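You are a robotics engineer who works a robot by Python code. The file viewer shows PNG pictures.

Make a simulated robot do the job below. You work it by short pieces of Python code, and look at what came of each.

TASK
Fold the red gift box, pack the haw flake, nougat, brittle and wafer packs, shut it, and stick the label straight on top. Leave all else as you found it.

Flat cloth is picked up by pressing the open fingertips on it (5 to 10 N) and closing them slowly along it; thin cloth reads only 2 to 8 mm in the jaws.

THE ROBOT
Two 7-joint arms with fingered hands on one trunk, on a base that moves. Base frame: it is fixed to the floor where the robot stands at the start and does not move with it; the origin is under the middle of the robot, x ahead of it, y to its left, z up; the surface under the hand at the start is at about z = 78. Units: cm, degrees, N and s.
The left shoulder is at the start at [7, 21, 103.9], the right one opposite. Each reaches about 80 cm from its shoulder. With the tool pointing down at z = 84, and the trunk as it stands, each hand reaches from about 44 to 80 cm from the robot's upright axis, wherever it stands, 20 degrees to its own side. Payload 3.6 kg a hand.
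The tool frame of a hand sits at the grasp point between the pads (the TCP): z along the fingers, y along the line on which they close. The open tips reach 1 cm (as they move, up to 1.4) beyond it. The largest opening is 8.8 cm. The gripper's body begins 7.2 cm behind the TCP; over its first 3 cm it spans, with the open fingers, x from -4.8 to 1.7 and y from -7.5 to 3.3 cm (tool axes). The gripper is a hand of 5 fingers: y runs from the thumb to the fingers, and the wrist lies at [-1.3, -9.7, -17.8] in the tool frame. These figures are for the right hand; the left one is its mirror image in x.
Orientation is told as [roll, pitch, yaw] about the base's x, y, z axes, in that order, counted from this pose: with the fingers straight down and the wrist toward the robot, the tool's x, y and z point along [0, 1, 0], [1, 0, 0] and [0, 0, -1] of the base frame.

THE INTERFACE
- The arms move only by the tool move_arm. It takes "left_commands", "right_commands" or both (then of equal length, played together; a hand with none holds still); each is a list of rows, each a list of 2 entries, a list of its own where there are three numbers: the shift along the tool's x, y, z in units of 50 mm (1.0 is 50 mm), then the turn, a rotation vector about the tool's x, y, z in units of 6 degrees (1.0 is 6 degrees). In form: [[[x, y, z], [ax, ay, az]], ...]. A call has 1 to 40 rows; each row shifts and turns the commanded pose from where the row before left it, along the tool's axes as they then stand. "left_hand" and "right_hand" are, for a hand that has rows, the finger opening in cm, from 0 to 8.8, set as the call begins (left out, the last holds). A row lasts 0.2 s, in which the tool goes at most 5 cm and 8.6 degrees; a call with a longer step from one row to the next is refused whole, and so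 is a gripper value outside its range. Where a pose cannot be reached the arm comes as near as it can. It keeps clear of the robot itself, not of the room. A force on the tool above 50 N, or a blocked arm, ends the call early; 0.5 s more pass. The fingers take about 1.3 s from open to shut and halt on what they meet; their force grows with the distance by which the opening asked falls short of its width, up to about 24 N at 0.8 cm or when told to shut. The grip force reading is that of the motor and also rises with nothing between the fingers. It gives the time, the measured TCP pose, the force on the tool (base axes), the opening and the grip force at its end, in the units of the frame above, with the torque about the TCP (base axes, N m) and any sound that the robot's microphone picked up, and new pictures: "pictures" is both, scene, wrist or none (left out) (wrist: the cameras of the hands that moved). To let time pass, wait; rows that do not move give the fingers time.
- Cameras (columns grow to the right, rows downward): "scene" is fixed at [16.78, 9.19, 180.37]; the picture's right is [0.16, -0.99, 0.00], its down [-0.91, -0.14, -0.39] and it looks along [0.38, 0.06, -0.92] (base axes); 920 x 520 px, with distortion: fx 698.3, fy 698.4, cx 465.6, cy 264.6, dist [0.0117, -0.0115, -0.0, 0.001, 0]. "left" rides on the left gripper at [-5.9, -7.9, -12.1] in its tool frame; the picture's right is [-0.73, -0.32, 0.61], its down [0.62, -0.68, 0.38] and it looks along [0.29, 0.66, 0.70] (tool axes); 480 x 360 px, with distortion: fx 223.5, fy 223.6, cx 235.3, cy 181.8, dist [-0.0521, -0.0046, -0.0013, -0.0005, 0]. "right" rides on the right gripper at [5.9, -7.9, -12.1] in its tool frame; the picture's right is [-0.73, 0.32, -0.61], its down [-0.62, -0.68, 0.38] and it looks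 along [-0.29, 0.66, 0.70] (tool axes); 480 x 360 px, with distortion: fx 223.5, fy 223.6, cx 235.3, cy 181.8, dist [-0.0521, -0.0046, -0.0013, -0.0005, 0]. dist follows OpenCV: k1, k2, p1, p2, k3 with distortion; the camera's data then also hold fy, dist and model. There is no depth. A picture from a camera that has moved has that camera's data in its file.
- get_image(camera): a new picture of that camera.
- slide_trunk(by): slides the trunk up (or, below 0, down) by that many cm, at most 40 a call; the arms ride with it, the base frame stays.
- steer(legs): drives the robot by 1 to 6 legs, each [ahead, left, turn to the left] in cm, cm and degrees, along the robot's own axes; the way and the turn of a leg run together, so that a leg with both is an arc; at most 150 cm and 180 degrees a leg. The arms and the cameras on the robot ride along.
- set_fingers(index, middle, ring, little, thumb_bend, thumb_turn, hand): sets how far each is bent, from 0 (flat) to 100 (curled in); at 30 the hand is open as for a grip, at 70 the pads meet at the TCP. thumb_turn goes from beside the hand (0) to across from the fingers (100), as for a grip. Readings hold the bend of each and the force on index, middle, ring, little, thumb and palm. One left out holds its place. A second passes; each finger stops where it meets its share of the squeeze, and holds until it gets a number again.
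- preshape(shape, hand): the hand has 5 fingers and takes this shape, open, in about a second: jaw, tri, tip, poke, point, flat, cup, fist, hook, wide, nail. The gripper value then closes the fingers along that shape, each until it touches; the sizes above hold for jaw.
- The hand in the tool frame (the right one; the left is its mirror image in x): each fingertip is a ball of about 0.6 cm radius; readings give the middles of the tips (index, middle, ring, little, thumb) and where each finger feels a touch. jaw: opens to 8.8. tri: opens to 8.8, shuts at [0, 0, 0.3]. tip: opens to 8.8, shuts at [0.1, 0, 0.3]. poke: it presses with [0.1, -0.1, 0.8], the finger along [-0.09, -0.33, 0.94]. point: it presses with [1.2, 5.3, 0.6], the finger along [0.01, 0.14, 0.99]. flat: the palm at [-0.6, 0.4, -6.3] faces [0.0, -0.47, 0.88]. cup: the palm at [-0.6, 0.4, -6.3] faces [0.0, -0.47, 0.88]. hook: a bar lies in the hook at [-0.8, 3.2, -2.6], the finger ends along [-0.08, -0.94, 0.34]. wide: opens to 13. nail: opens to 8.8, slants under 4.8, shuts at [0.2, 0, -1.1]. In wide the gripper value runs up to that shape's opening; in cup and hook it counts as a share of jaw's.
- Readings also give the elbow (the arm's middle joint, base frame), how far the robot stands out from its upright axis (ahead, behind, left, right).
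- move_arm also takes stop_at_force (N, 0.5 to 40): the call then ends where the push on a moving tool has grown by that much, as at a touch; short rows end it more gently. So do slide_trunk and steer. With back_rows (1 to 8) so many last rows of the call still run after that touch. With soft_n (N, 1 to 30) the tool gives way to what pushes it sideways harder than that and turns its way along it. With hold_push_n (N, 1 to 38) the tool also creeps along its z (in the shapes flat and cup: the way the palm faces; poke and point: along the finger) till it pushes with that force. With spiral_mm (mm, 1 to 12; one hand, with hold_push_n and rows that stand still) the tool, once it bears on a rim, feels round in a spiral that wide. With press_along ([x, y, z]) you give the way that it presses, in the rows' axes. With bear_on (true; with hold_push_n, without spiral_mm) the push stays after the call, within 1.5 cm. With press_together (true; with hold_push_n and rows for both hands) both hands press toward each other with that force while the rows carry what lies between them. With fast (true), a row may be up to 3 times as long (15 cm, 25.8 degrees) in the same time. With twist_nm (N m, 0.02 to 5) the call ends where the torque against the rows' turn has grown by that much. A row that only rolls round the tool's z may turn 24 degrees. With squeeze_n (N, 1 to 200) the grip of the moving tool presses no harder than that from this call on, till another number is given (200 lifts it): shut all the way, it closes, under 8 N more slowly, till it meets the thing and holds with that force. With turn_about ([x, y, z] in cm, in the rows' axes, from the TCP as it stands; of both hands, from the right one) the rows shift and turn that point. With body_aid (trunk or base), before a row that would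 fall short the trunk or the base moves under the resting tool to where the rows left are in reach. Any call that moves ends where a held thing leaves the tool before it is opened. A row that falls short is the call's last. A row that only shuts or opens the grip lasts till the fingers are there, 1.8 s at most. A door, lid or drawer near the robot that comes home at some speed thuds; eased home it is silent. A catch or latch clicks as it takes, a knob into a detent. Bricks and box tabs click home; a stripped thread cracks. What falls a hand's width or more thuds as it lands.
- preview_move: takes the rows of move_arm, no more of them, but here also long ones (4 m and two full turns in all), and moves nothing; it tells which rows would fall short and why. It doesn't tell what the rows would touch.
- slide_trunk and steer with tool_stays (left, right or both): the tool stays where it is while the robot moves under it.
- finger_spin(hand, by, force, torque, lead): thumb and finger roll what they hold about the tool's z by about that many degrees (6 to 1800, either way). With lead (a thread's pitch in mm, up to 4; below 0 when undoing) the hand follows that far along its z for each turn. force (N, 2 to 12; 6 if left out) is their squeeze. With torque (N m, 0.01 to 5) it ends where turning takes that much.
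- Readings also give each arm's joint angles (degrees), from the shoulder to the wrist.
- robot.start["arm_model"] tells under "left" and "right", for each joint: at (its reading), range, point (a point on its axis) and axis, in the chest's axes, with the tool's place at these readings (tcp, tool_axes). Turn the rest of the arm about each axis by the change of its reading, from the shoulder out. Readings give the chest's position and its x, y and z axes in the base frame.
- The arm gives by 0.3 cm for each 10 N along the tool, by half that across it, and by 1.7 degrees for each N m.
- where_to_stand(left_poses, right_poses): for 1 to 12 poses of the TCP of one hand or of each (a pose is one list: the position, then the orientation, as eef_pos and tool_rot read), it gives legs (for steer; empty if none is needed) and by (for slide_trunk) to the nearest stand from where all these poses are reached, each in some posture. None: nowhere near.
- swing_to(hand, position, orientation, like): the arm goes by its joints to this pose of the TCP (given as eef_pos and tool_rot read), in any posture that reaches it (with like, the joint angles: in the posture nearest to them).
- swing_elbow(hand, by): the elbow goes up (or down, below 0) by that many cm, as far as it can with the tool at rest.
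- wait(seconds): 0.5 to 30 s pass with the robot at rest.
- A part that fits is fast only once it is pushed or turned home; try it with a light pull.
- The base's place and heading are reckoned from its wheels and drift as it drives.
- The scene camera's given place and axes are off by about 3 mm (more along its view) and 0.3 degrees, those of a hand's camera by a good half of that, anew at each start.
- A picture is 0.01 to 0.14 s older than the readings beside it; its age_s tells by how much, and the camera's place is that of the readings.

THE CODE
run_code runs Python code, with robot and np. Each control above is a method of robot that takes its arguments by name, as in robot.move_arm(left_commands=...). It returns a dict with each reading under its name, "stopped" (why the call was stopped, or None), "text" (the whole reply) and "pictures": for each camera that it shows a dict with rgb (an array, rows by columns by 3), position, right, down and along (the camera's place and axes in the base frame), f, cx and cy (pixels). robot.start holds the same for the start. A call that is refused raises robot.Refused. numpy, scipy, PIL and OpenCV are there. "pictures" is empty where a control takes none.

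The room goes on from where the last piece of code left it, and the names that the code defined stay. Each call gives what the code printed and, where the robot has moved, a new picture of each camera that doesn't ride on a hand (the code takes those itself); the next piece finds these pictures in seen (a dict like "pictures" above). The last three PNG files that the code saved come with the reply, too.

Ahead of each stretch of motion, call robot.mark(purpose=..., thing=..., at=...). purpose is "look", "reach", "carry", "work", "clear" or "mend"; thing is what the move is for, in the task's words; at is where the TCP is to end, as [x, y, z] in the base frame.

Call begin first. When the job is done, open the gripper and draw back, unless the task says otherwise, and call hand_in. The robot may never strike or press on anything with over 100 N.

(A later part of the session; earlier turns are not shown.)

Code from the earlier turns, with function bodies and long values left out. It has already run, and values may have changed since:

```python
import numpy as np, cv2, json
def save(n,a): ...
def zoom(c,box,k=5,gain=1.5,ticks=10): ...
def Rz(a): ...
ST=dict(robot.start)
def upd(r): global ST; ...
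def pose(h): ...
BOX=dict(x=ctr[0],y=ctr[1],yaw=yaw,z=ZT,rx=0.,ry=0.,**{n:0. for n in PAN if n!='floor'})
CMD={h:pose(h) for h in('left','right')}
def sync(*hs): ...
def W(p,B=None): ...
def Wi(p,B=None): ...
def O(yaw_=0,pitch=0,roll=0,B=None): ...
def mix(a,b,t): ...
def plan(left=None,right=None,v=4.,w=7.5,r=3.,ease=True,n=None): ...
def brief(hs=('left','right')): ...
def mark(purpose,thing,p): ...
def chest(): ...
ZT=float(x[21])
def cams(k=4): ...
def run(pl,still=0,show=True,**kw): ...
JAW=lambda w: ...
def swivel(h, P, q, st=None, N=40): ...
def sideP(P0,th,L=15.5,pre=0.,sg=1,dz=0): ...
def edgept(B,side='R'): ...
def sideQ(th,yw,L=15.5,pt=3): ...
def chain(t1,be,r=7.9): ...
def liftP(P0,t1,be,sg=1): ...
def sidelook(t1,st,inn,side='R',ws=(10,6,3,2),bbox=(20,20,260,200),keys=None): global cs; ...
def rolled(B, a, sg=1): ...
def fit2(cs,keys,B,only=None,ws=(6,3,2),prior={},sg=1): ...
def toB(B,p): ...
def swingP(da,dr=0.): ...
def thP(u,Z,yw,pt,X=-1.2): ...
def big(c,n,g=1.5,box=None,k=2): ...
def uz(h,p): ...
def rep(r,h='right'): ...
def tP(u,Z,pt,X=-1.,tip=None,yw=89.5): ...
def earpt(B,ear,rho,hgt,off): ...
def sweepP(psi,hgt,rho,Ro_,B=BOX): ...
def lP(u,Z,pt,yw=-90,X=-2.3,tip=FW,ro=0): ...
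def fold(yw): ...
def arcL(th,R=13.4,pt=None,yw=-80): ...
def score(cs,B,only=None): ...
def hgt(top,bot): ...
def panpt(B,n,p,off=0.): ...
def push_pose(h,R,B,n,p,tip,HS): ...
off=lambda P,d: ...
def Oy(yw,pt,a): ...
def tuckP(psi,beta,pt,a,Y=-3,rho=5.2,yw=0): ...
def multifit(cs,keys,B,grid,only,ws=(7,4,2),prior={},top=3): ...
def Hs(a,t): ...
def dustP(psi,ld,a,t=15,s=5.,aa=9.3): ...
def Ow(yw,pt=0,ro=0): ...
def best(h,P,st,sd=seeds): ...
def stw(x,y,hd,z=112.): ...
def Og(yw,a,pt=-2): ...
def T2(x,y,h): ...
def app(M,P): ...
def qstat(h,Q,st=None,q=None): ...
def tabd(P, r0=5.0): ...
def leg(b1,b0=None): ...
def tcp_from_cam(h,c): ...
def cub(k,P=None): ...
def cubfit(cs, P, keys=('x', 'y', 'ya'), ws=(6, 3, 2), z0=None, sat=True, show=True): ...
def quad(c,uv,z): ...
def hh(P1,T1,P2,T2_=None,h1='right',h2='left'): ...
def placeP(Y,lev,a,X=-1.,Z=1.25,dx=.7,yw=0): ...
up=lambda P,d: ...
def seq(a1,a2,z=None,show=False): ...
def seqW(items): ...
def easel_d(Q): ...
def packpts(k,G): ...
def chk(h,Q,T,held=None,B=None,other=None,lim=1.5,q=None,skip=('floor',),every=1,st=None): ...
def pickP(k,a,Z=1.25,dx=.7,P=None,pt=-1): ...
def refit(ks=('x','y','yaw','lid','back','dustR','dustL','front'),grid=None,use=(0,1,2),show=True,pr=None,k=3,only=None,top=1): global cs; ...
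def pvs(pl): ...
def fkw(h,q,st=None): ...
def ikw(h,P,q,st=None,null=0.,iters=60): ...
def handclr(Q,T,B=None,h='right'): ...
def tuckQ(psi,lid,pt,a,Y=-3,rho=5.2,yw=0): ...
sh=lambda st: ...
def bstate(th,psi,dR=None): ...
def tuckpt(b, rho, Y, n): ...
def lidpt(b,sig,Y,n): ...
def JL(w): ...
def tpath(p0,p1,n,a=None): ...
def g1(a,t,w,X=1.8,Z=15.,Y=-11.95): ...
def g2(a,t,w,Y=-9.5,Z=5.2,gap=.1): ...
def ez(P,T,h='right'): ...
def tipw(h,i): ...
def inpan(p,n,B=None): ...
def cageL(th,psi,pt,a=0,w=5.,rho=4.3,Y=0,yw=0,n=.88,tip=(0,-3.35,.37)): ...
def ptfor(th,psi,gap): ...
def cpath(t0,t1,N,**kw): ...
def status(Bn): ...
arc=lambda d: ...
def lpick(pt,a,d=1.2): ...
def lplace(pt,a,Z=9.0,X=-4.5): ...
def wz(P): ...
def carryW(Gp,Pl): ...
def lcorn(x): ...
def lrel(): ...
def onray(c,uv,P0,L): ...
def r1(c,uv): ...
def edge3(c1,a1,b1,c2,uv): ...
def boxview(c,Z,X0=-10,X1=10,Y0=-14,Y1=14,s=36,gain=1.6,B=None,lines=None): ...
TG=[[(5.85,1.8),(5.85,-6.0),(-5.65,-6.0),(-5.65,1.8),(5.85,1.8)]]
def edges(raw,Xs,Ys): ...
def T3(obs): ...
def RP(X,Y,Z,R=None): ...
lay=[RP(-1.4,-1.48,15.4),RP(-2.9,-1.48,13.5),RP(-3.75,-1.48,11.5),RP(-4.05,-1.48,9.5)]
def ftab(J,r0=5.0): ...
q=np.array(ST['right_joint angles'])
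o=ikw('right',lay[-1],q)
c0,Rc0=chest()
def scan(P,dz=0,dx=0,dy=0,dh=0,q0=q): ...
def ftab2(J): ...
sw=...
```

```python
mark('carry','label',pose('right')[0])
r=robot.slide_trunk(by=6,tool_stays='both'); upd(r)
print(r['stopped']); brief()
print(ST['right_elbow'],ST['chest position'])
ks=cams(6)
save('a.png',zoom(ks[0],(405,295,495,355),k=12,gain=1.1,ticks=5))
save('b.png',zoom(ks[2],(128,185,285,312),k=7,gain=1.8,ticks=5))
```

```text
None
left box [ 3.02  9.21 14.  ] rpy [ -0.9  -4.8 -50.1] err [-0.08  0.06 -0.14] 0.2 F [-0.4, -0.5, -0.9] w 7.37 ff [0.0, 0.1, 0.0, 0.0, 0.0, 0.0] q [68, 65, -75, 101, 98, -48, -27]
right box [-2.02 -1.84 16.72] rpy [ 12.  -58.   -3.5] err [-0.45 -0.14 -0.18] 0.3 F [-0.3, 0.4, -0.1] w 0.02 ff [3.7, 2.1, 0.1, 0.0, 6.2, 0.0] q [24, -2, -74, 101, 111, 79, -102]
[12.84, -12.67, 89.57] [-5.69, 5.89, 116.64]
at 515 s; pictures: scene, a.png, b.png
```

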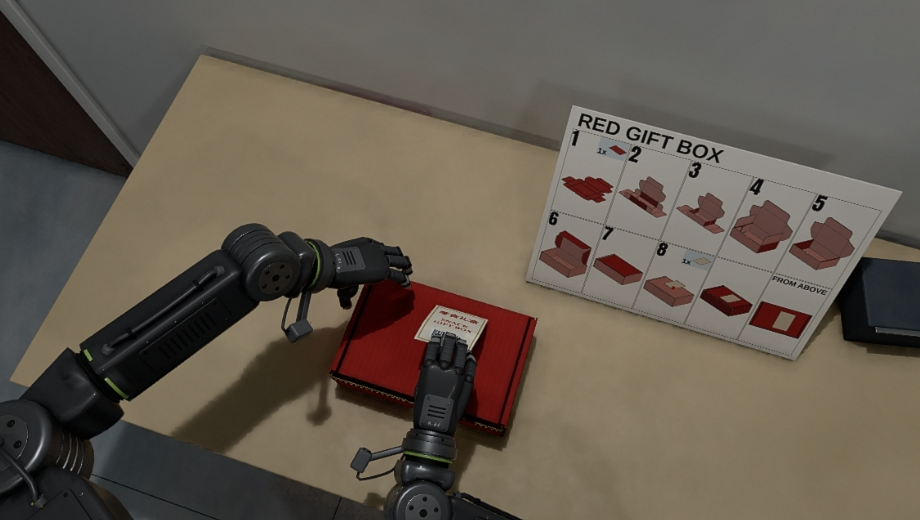

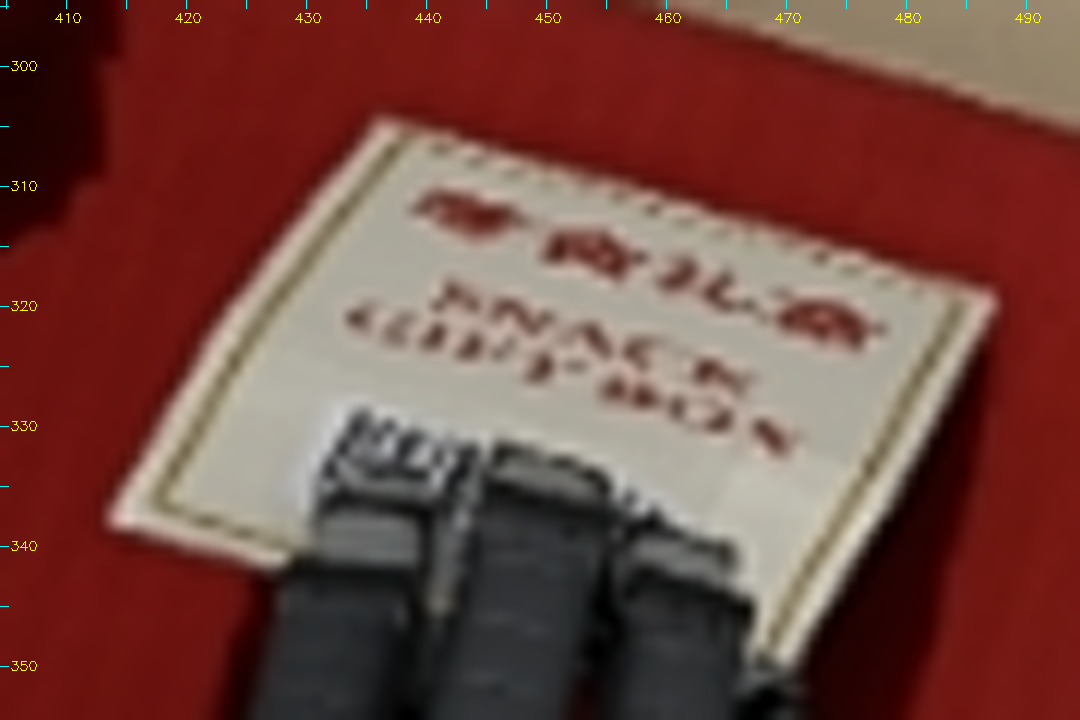

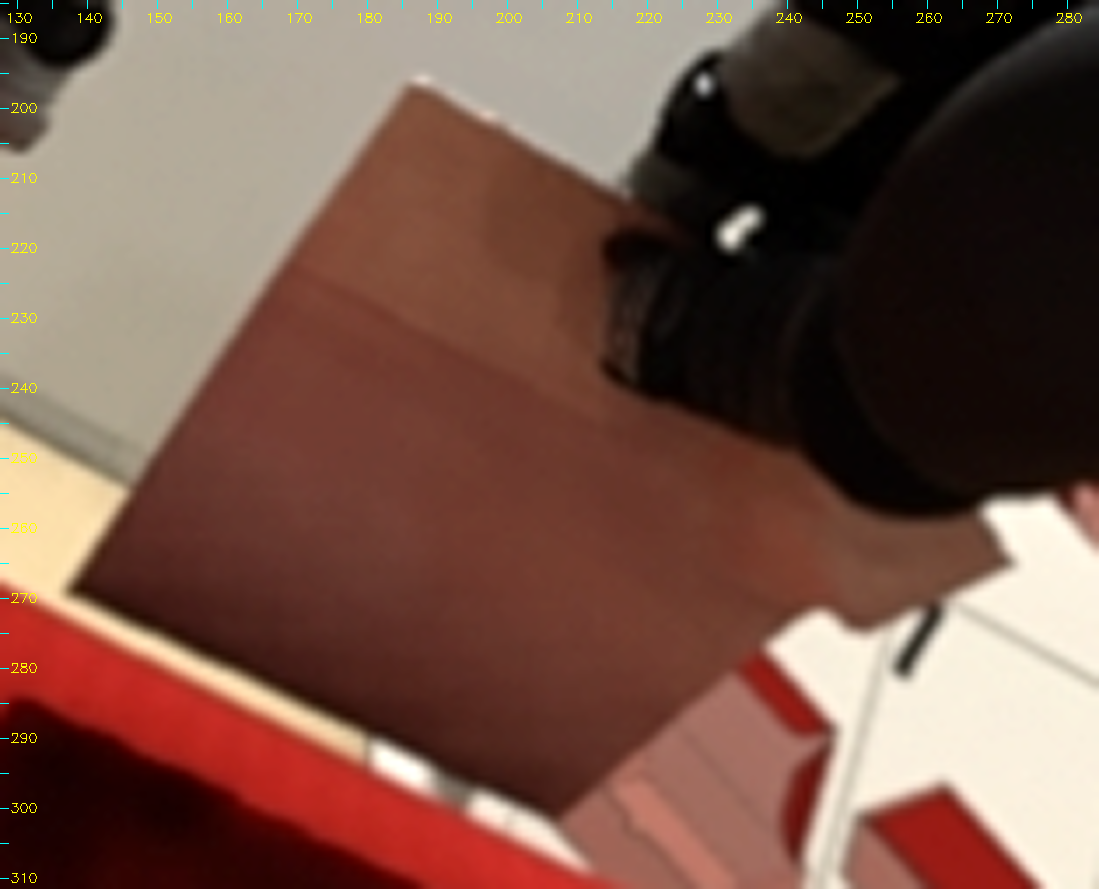

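```python
sync('left','right')
pc,Rc=CMD['right']
def DP(dX,dY,dZ): return (pc+Rz(BOX['yaw'])@np.array([dX,dY,dZ]),Rc)
print(Rz(90)@np.array([1,0,0]))
lay=[DP(0.55,0.22,-1.0),DP(0.5,0.22,-1.6),DP(-0.95,0.22,-3.3),DP(-1.8,0.22,-5.3),DP(-2.1,0.22,-7.2)]
print([np.round(Wi(p[0]),2) for p in lay])
pl=plan(right=lay[:4],v=0.7,w=3,r=0.4)
print(pvs(pl),len(pl['right']))
chk('right',lay,JAW(0))
assert abs((Rz(90)@np.array([1,0,0]))[1]-1)<1e-6
mark('carry','label',lay[-1][0])
try:
    r=run(pl,stop_at_force=5)
except Exception as e:
    print('ERR',e)
ks=cams(6)
im,raw,Xs,Ys=boxview(ks[0],7.5,lines=TG); save('a.png',im)
save('b.png',zoom(ks[2],(60,130,330,360),k=4,gain=1.8)); save('c.png',zoom(ks[1],(240,20,480,300),k=4,gain=1.5))
```

```text
[0. 1. 0.]
[array([-1.47, -1.62, 15.72]), array([-1.52, -1.62, 15.12]), array([-2.97, -1.62, 13.42]), array([-3.82, -1.62, 11.42]), array([-4.12, -1.62,  9.52])]
every row is in reach 11
0 [-1.5 -1.6 15.7] [10, -8, -61, 99, 100, 63, -104] 15  []
1 [-1.5 -1.6 15.1] [10, -8, -62, 98, 99, 63, -103] 15  []
2 [-3.  -1.6 13.4] [7, -7, -62, 97, 95, 62, -100] 16  []
3 [-3.8 -1.6 11.4] [5, -7, -62, 95, 92, 62, -95] 16  []
4 [-4.1 -1.6  9.5] [4, -7, -62, 91, 89, 62, -91] 16  [(0.7, 'thumb', 'lid'), (1.1, 'thumb', 'front'), (1.1, 'thumb', 'tuck')]
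t 518.1 stopped: None ["right joints allow a turn about the tool's z of: [10.0, -80.0]", 'stops so far: 1, the hardest at 52 N']
right box [-3.68 -1.5  11.43] rpy [ 12.  -58.   -3.5] err [0.16 0.1  0.01] 0.0 F [0.2, -0.7, -0.5] w 0.02 ff [4.5, 2.0, 0.0, 0.0, 6.5, 0.0] q [21, -2, -77, 94, 106, 79, -93]
at 518 s; pictures: scene, a.png, b.png, c.png
```

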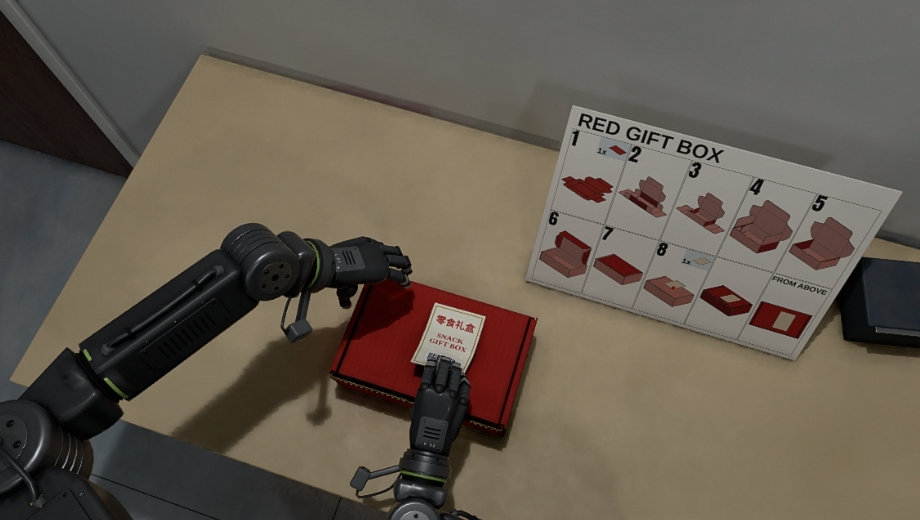

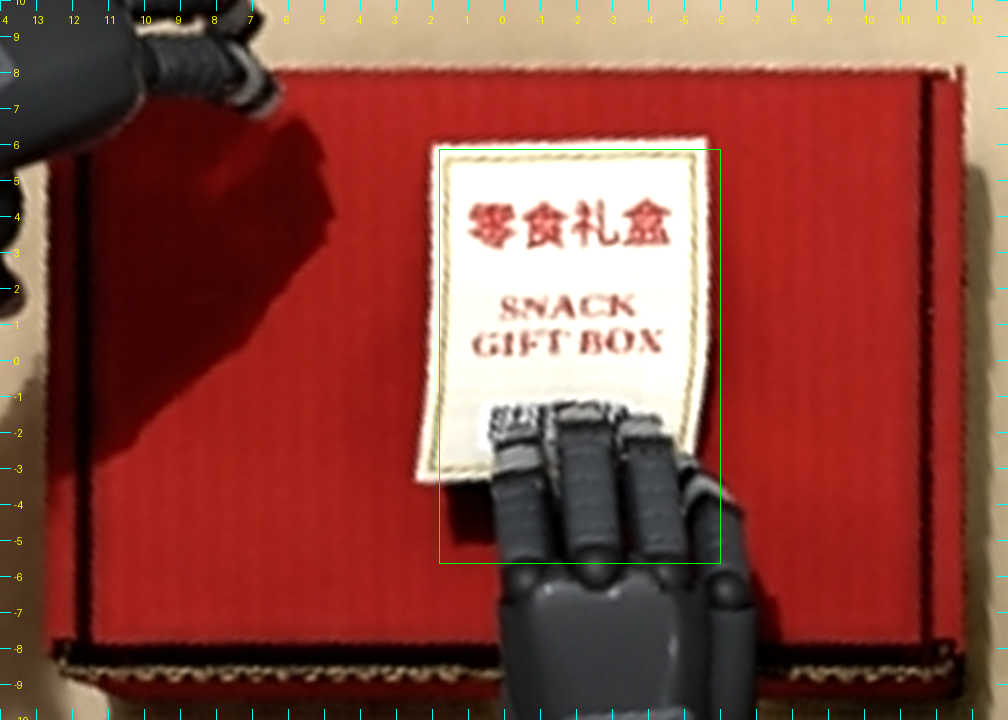

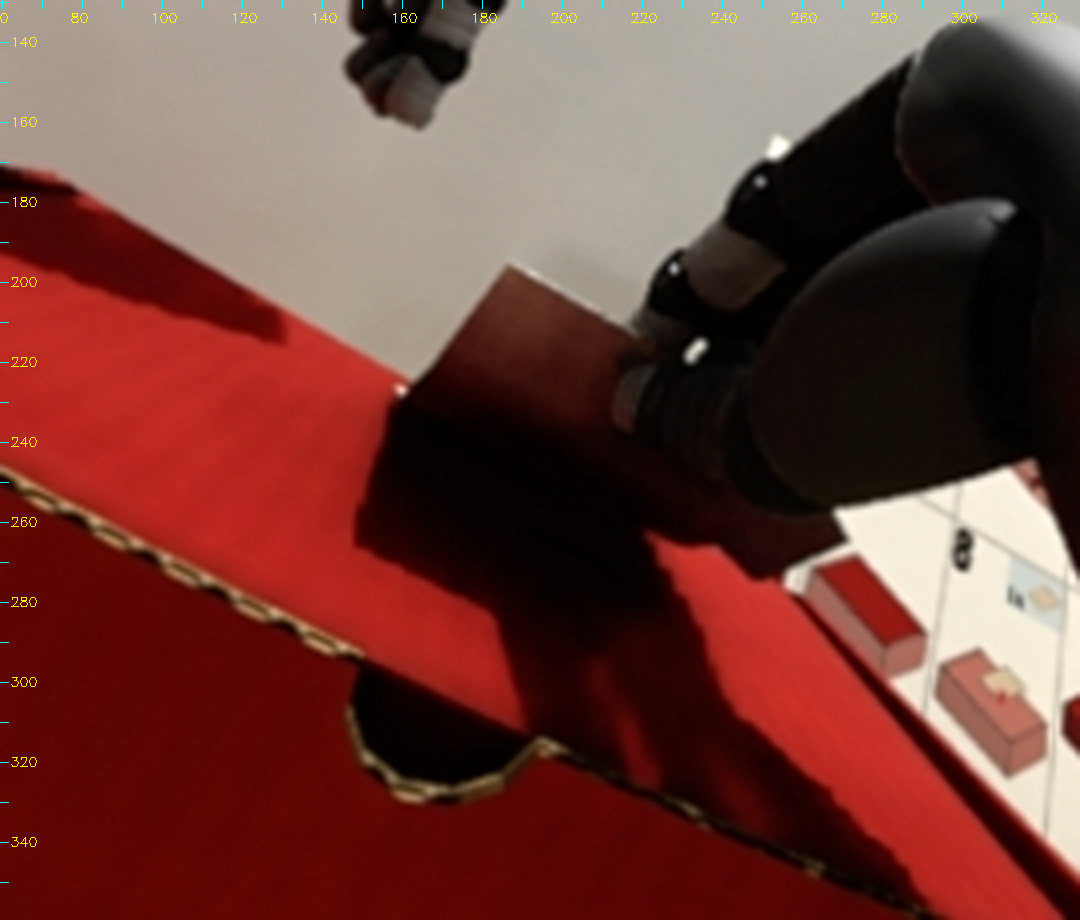

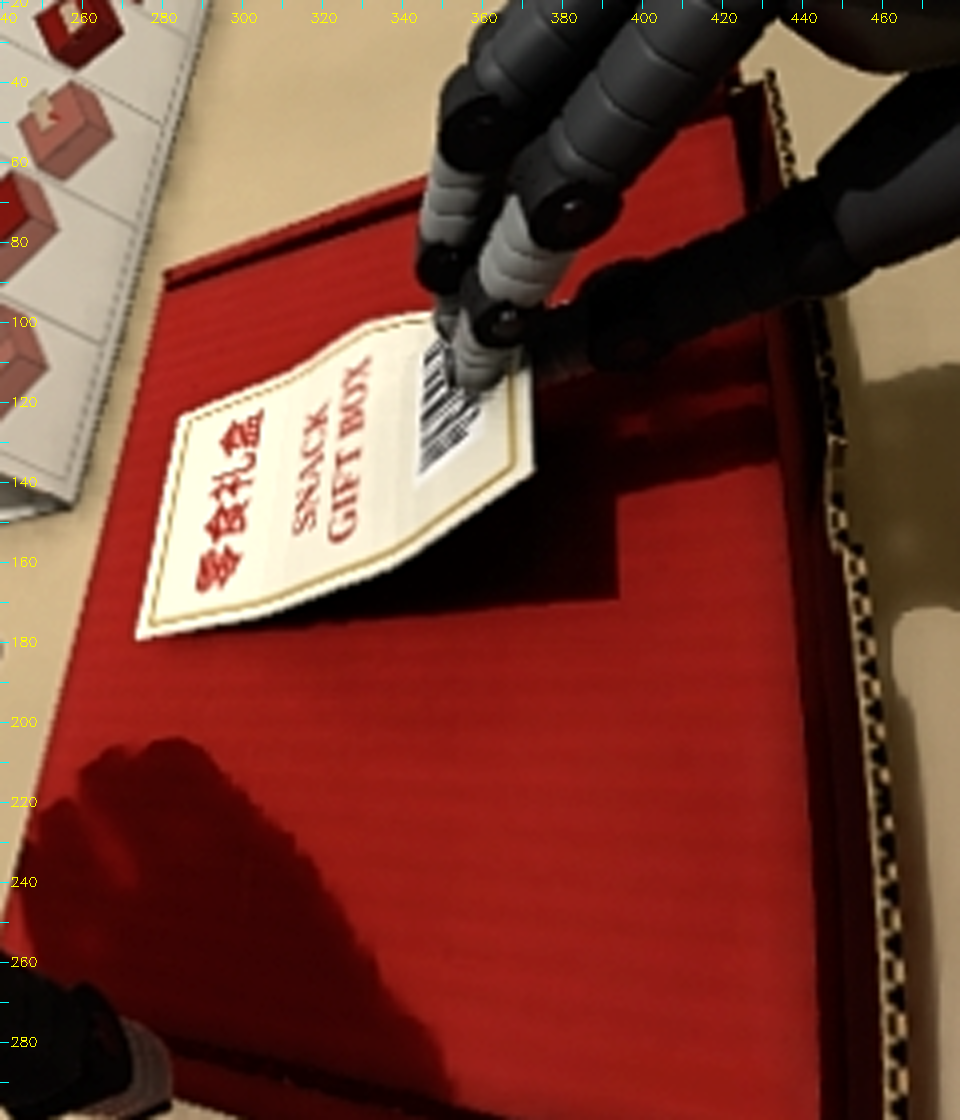

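```python
def efit(raw,Xs,Ys,lo,hi,rng,axis,sign,ch=1):
    ch=raw[...,ch]; pts=[]
    for t in rng:
        if axis==0:
            j=np.argmin(abs(Ys-t)); pr=ch[:,j-4:j+5].mean(1); co=Xs
        else:
            j=np.argmin(abs(Xs-t)); pr=ch[j-4:j+5].mean(0); co=Ys
        g=np.gradient(pr)*sign; m=(co>lo)&(co<hi); g=np.where(m,g,-1e9); i=np.argmax(g)
        sl=slice(i-4,i+5); w=np.clip(g[sl],0,None); pts.append((t,(co[sl]*w).sum()/w.sum()))
    pts=np.array(pts); k=np.polyfit(pts[:,0],pts[:,1],1); mid=np.mean(rng)
    yaw=np.degrees(np.arctan(k[0]))*(-1 if axis==0 else 1)
    return dict(at=round(float(mid),2),val=round(float(np.polyval(k,mid)),2),yaw=round(float(yaw),2),sd=round(float(np.std(pts[:,1]-np.polyval(k,pts[:,0]))),3))
def labfit(c,Z=7.5,xr=(2.6,5.6),near=False):
    im,raw,Xs,Ys=boxview(c,Z,lines=TG)
    print(' far ',efit(raw,Xs,Ys,5,7.3,np.arange(-5.2,1.3,0.25),0,1))
    print(' left',efit(raw,Xs,Ys,1,3,np.arange(xr[0],xr[1],0.25),1,1))
    print(' right',efit(raw,Xs,Ys,-7,-5,np.arange(xr[0],xr[1],0.25),1,-1))
    if near: print(' near',efit(raw,Xs,Ys,-7,-4.5,np.arange(-5.2,1.3,0.25),0,-1))
    return im
labfit(ks[0]); im=labfit(ks[1]); save('a.png',im)
print(T3([(ks[0],(411.3,362)),(ks[2],(186.3,195.5)),(ks[1],(373,137))]))
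save('b.png',zoom(ks[0],(400,295,495,385),k=10,gain=1.1,ticks=5))
```

```text
far  {'at': -2.08, 'val': 6.07, 'yaw': 1.49, 'sd': 0.013}
 left {'at': 3.98, 'val': 2.01, 'yaw': 0.13, 'sd': 0.01}
 right {'at': 3.98, 'val': -5.64, 'yaw': 0.91, 'sd': 0.011}
 far  {'at': -2.08, 'val': 6.26, 'yaw': 1.53, 'sd': 0.015}
 left {'at': 3.98, 'val': 1.75, 'yaw': 6.1, 'sd': 0.01}
 right {'at': 3.98, 'val': -6.14, 'yaw': 11.17, 'sd': 0.028}
(array([-4.31,  1.71, 11.89]), array([0.19, 0.11, 0.13]))
at 518 s; pictures: a.png, b.png
```

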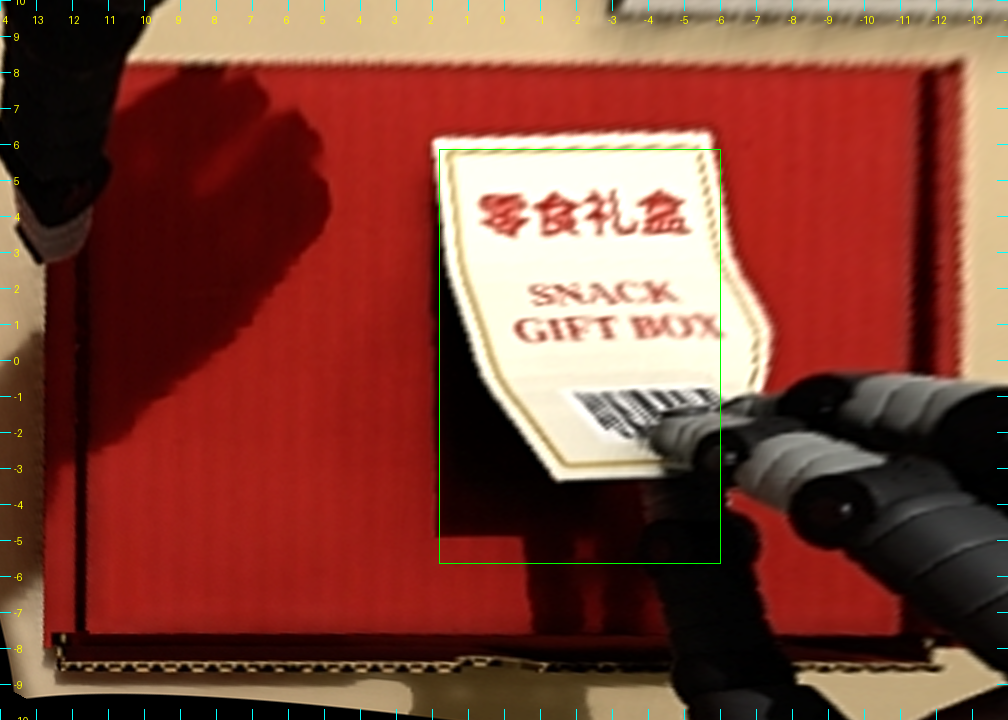

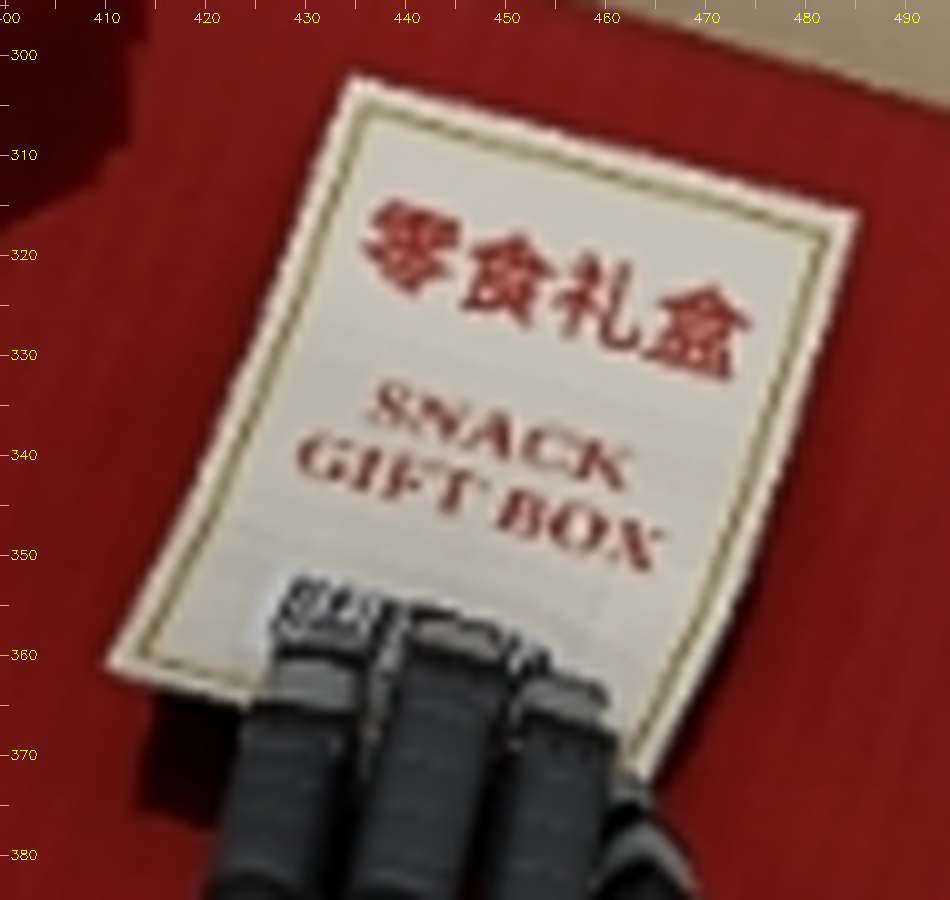

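```python
save('a.png',zoom(ks[1],(268,88,380,185),k=10,gain=1.0,ticks=5))
g=np.asarray(ks[1]['rgb']).astype(float)
import cv2
sub=g[88:185,268:380].mean(2); sub=cv2.resize(sub,None,fx=10,fy=10,interpolation=cv2.INTER_CUBIC)
lo,hi=np.percentile(sub[sub>130],[25,99]); print(lo,hi)
save('b.png',np.repeat(np.clip((sub-lo+10)/(hi-lo+10)*255,0,255).astype(np.uint8)[...,None],3,2))
print(ST['left_fingertips'],ST['left_bend'],ST['left_shape'])
```

```text
150.00028272688866 180.9348938401077
[[-0.46, 4.12, 0.43], [0.88, 4.23, 0.26], [2.42, 4.2, -0.01], [3.56, 4.19, -1.34], [-0.03, -4.27, 0.3]] [37.0, 37.0, 37.0, 38.0, 37.0, 98.0] wide
at 518 s; pictures: a.png, b.png
```

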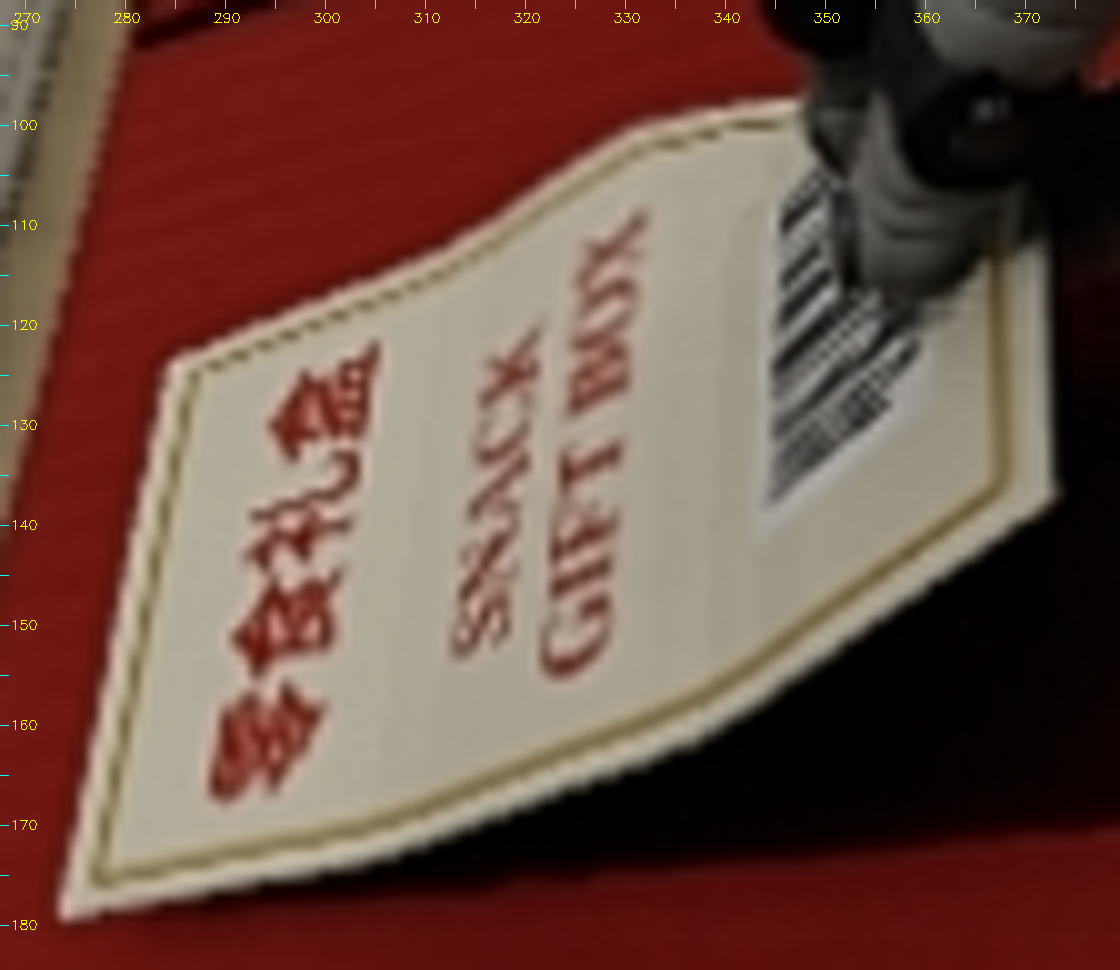

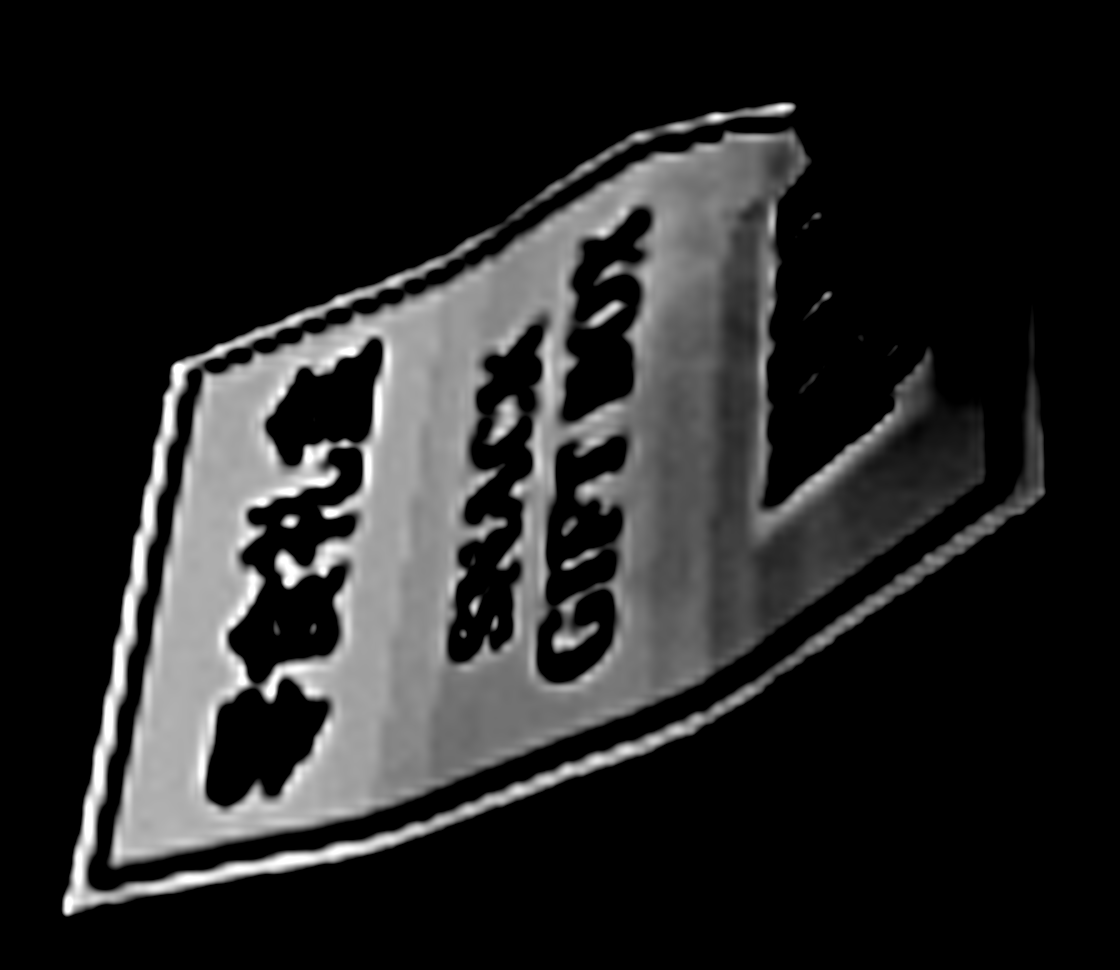

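```python
def Zl(X): return 7.33+0.028*X
def lowpt(R,T):
    P=np.asarray(T)@R.T; i=np.argmin(P[:,2]); return P[i]-np.array([0,0,0.6]),i,np.round(P[:,2]-P[i,2],2)
TL0=np.array([[-0.46,0.6,0.4],[0.88,0.6,0.3],[2.35,0.6,0],[3.56,0.7,-1.2],[0,-0.65,0.25]])
def LP(X,Y,dZ=0,R=None,T=TL0):
    o,i,_=lowpt(R,T); return (W([X,Y,Zl(X)+dZ])-np.array([0,0,o[2]]),R)
pc,Rc=CMD['right']
Rf=Rz(-1.55)@Rc
Pf=(pc+Rz(BOX['yaw'])@np.array([-0.47,-0.02,-1.9]),Rf)
print(Wi(Pf[0]))
for yw,pt in ((-50,-5),(-60,-5),(-70,-5),(-70,-15),(-85,-5)):
    R=O(yw,pt); P=LP(3.9,-2.1,0,R)
    print(yw,pt,lowpt(R,TL0)[2],hh(Pf,JAW(0),P,TL0),hh(Pf,JAW(2),P,TL0),qstat('left',[mix(CMD['left'],P,t) for t in (0.3,0.6,1)]+[LP(-4.7,-2.1,0,R),LP(-4.7,-4.8,0,R),LP(4.7,-4.8,0,R)]))
for (X,Y,yw,pt) in ((-2,-10.6,45,-30),(-5,-10.6,30,-35),(-5,-10.6,45,-35),(0,-10.6,60,-30),(-6,-10.6,20,-45)):
    R=O(yw,pt); P=LP(X,Y,0,R,JAW(0))
    print('R',X,Y,yw,pt,lowpt(R,JAW(0))[2],[min(hh(P,JAW(0),LP(x,-4.7,0,O(-60,p2)),TL0)[0] for x in np.arange(-4.8,5,1.2)) for p2 in (-5,-15,-25)],qstat('right',[mix(Pf,P,t) for t in np.linspace(0.1,1,8)]))
```

```text
[-4.2921521  -1.64103256  9.51675915]
-50 -5 [0.   0.1  0.4  1.6  0.04] (3.9, 'index', 'cam') (3.7, 'index', 'cam') {'minm': 21, 'maxe': np.float64(0.0), 'maxdq': 22, 'end': [61, 45, -75, 101, 70, -45, -2], 'elbz': 106}
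-60 -5 [0.   0.1  0.4  1.6  0.04] (3.7, 'ring', 'little') (3.3, 'ring', 'little') {'minm': 25, 'maxe': np.float64(0.0), 'maxdq': 22, 'end': [61, 44, -74, 97, 83, -47, -21], 'elbz': 106}
-70 -5 [0.   0.1  0.4  1.6  0.04] (3.3, 'ring', 'little') (2.9, 'ring', 'little') {'minm': 29, 'maxe': np.float64(0.0), 'maxdq': 23, 'end': [62, 42, -74, 91, 94, -51, -38], 'elbz': 106}
-70 -15 [0.18 0.28 0.57 1.75 0.  ] (3.3, 'ring', 'little') (2.8, 'ring', 'little') {'minm': 30, 'maxe': np.float64(0.0), 'maxdq': 23, 'end': [51, 43, -62, 91, 98, -49, -48], 'elbz': 103}
-85 -5 [0.   0.1  0.4  1.6  0.04] (2.9, 'middle', 'little') (2.5, 'middle', 'little') {'minm': 22, 'maxe': np.float64(0.0), 'maxdq': 25, 'end': [68, 39, -80, 83, 109, -58, -59], 'elbz': 107}
R -2 -10.6 45 -30 [0.54 0.54 0.8  1.92 0.  ] [1.4, 1.6, 1.7] {'minm': 1, 'maxe': np.float64(0.0), 'maxdq': 29, 'end': [88, 25, -129, 120, 163, 56, -65], 'elbz': 86}
R -5 -10.6 30 -35 [0.64 0.64 0.88 1.95 0.  ] [1.6, 1.8, 2.0] {'minm': 13, 'maxe': np.float64(0.0), 'maxdq': 19, 'end': [21, 26, -68, 124, 151, 61, -120], 'elbz': 86}
R -5 -10.6 45 -35 [0.64 0.64 0.88 1.95 0.  ] [1.5, 1.7, 1.9] {'minm': 9, 'maxe': np.float64(0.0), 'maxdq': 21, 'end': [70, 33, -116, 124, 155, 59, -79], 'elbz': 86}
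R 0 -10.6 60 -30 [0.54 0.54 0.8  1.92 0.  ] [1.4, 1.6, 1.8] {'minm': 11, 'maxe': np.float64(0.0), 'maxdq': 28, 'end': [91, 29, -130, 112, 148, 32, -58], 'elbz': 86}
R -6 -10.6 20 -45 [0.81 0.81 1.03 1.94 0.  ] [1.8, 1.9, 2.1] {'minm': 17, 'maxe': np.float64(0.0), 'maxdq': 18, 'end': [0, 15, -58, 120, 124, 52, -119], 'elbz': 86}
at 518 s; pictures: none, as the robot has not moved
```

```python
RL=O(-55,-5)
Lh=LP(3.9,-2.1,2.0,RL)
pl=plan(left=[LP(3.7,1.0,3.6,O(-54,-5)),Lh],right=[Pf],v=2.0,w=3,r=2,n=9)
print(pvs(pl),{k:len(v) for k,v in pl.items()})
mark('carry','label',Pf[0])
try:
    r=run(pl,left_hand=0.0)
except Exception as e:
    print('ERR',e)
ks=cams(6)
im,raw,Xs,Ys=boxview(ks[0],7.45,lines=TG); save('a.png',im)
im,raw,Xs,Ys=boxview(ks[1],7.45,lines=TG); save('b.png',im)
save('c.png',zoom(ks[2],(60,130,330,360),k=4,gain=1.8))
print(ST['left_fingertips'])
```

```text
every row is in reach {'left': 9, 'right': 9}
t 521.3 stopped: None ["left joints allow a turn about the tool's z of: [100.0, -180.0]", "right joints allow a turn about the tool's z of: [0.0, -80.0]", 'stops so far: 1, the hardest at 52 N']
left box [ 4.02 -2.26 10.5 ] rpy [  0.1  -4.9 -54.7] err [ 0.1  -0.18  0.11] 0.3 F [0.1, -0.2, 0.6] w 0.01 ff [0.0, 0.0, 0.0, 0.1, 0.0, 0.1] q [67, 50, -80, 102, 82, -44, -13]
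right box [-4.16 -1.57  9.7 ] rpy [ 11.7 -57.9  -4.8] err [0.14 0.05 0.18] 0.2 F [-0.9, 1.2, 0.7] w 0.02 ff [3.4, 2.1, 1.1, 0.5, 6.6, 0.1] q [19, -3, -78, 90, 104, 80, -90]
[[-0.22, 0.06, 0.32], [1.0, 0.06, 0.32], [2.37, 0.28, -0.04], [3.65, 0.37, -0.99], [0.32, -0.42, 0.2]]
at 521 s; pictures: scene, a.png, b.png, c.png
```

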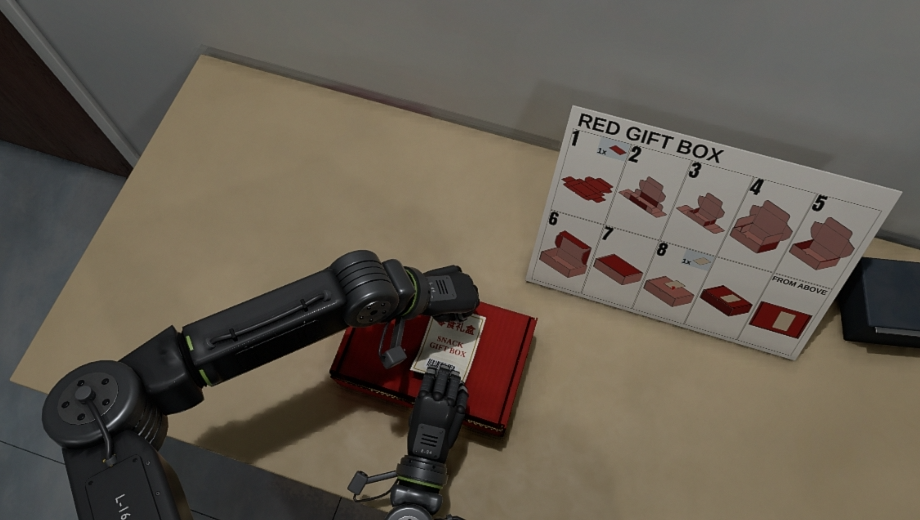

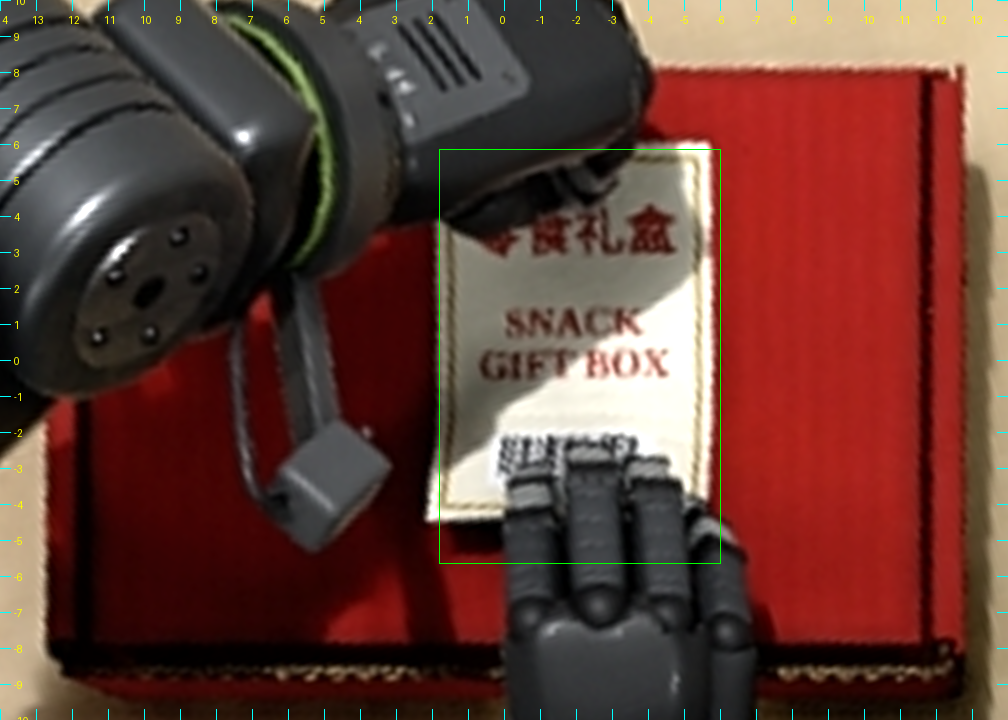

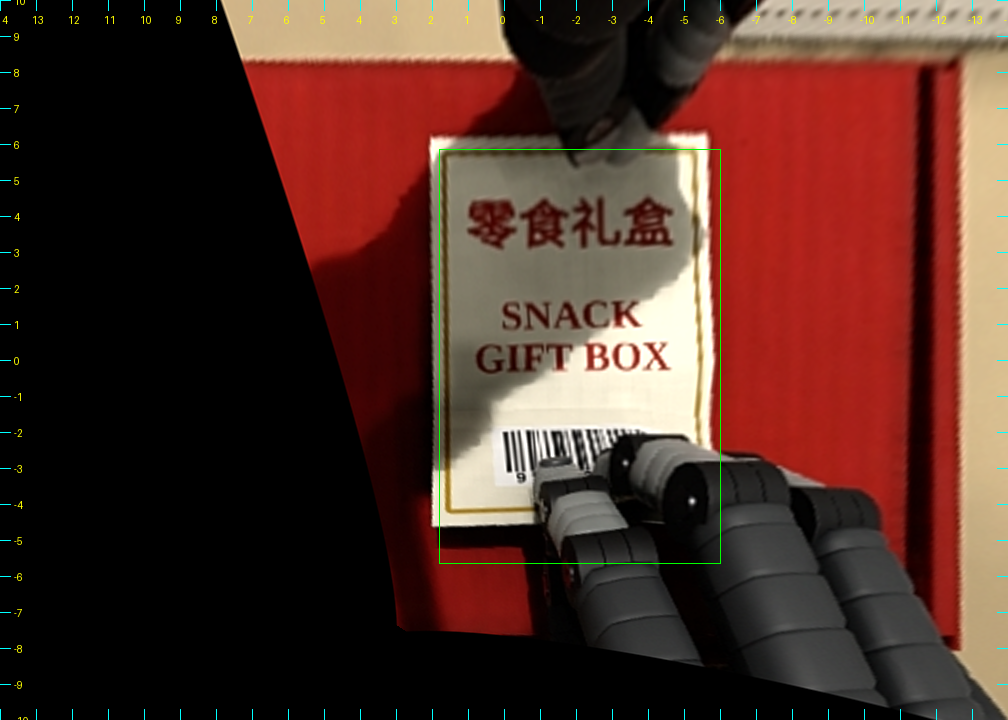

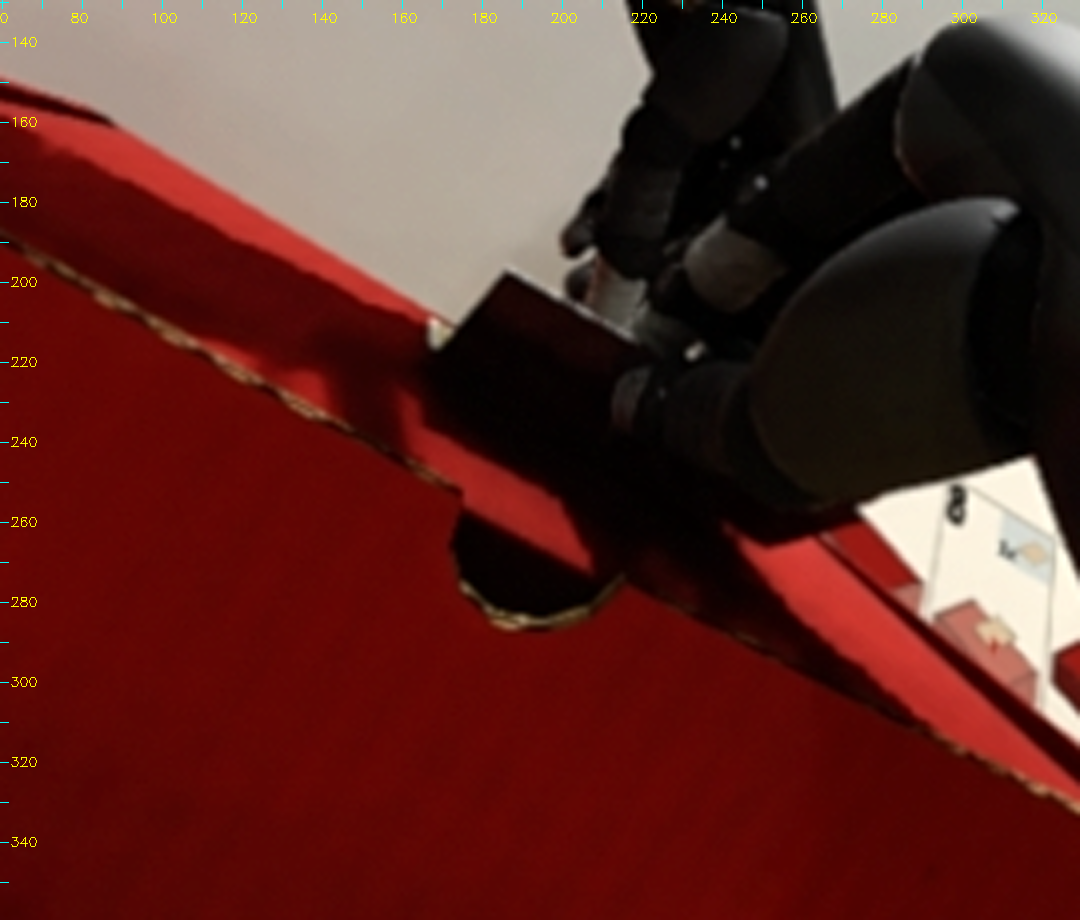

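```python
def labfit2(c,Z=7.45,xr=(-1.2,5.6),yr=list(np.arange(-5.3,-4.5,0.2))+list(np.arange(-0.5,1.5,0.2))):
    im,raw,Xs,Ys=boxview(c,Z,lines=TG)
    rr=raw.copy(); rr[...,1]=raw[...,1]/(raw[...,0]+8)*200
    print(' far ',efit(rr,Xs,Ys,5.3,7,np.array(yr),0,1))
    print(' left',efit(rr,Xs,Ys,1,3,np.arange(xr[0],xr[1],0.25),1,1))
    print(' right',efit(rr,Xs,Ys,-7,-5,np.arange(xr[0],xr[1],0.25),1,-1))
    print(' lidback',efit(rr,Xs,Ys,7.5,9,np.array(list(np.arange(-11,-7,0.3))+list(np.arange(1,6,0.3))),0,-1))
labfit2(ks[1]); labfit2(ks[0],xr=(-1.2,3))
```

```text
far  {'at': -1.14, 'val': 6.26, 'yaw': 1.02, 'sd': 0.01}
 left {'at': 2.17, 'val': 2.04, 'yaw': 0.56, 'sd': 0.004}
 right {'at': 2.17, 'val': -5.75, 'yaw': 1.27, 'sd': 0.029}
 lidback {'at': -2.22, 'val': 8.31, 'yaw': 0.12, 'sd': 0.018}
 far  {'at': -1.14, 'val': 6.11, 'yaw': -0.53, 'sd': 0.43}
 left {'at': 0.8, 'val': 1.93, 'yaw': 0.49, 'sd': 0.014}
 right {'at': 0.8, 'val': -5.83, 'yaw': 0.22, 'sd': 0.013}
 lidback {'at': -2.22, 'val': 8.17, 'yaw': -0.64, 'sd': 0.336}
at 521 s; pictures: none, as the robot has not moved
```

```python
Lp=LP(3.7,-2.0,0.5,RL)
mark('work','label',LP(3.7,-2.0,0,RL)[0])
pl=plan(left=[Lp],v=0.6,w=3,n=3)
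try:
    r=run(pl,still=8,hold_push_n=9,bear_on=True)
except Exception as e:
    print('ERR',e)
print(r['text'][-900:])
sync('left')
ks=cams(6)
im,raw,Xs,Ys=boxview(ks[0],7.45,lines=TG); save('a.png',im)
im,raw,Xs,Ys=boxview(ks[1],7.45,lines=TG); save('b.png',im)
save('c.png',zoom(ks[2],(60,130,330,360),k=4,gain=1.8))
```

```text
t 524.2 stopped: None ["left joints allow a turn about the tool's z of: [100.0, -70.0]", 'stops so far: 1, the hardest at 52 N']
left box [ 3.91 -2.34  8.39] rpy [  0.3  -5.3 -54.8] err [ 0.16 -0.37 -0.49] 0.5 F [-0.1, -1.7, 8.4] w 0.01 ff [0.0, 19.5, 0.0, 0.1, 0.1, 0.0] q [65, 50, -81, 101, 81, -42, -14]
ce: [-0.25, 1.19, 0.62]
right_torque: [0.0, 0.03, 0.07]
right_grip_width: 0.02
right_gripper_force: 6.3
right_shape: jaw
right_bend: [71.0, 70.0, 71.0, 72.0, 70.0, 100.0]
right_finger forces: [2.2, 1.5, 1.2, 0.0, 5.6, 0.1]
right_fingertips: [[0.43, 0.36, 0.23], [-0.88, 0.51, 0.35], [-2.35, 0.43, -0.08], [-3.5, 0.27, -1.12], [-0.04, -0.44, 0.17]]
right_touch: [[0.55, -0.08, 0.31], [-0.96, 0.09, 0.25], [-2.14, -0.04, -0.08], -, [0.0, -0.11, 0.14]]
right_joint angles: [19.2, -2.6, -78.1, 90.4, 103.9, 80.1, -89.6]
right_elbow: [10.47, -12.15, 88.03]
left joints allow a turn about the tool's z of: [100.0, -70.0]
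trunk travel left (down, up): [-70.3, 23.7]
robot x, y, heading: [-5.81, 5.22, -3.0]
stands out: [57.3, 26.7, 49.6, 26.7]
chest position: [-5.79, 5.68, 116.77]
chest axes: [[0.9983, -0.058, -0.0011], [0.058, 0.9983, -0.0009], [0.0011, 0.0009, 1.0]]
stops so far: 1, the hardest at 52 N
at 524 s; pictures: scene, a.png, b.png, c.png
```

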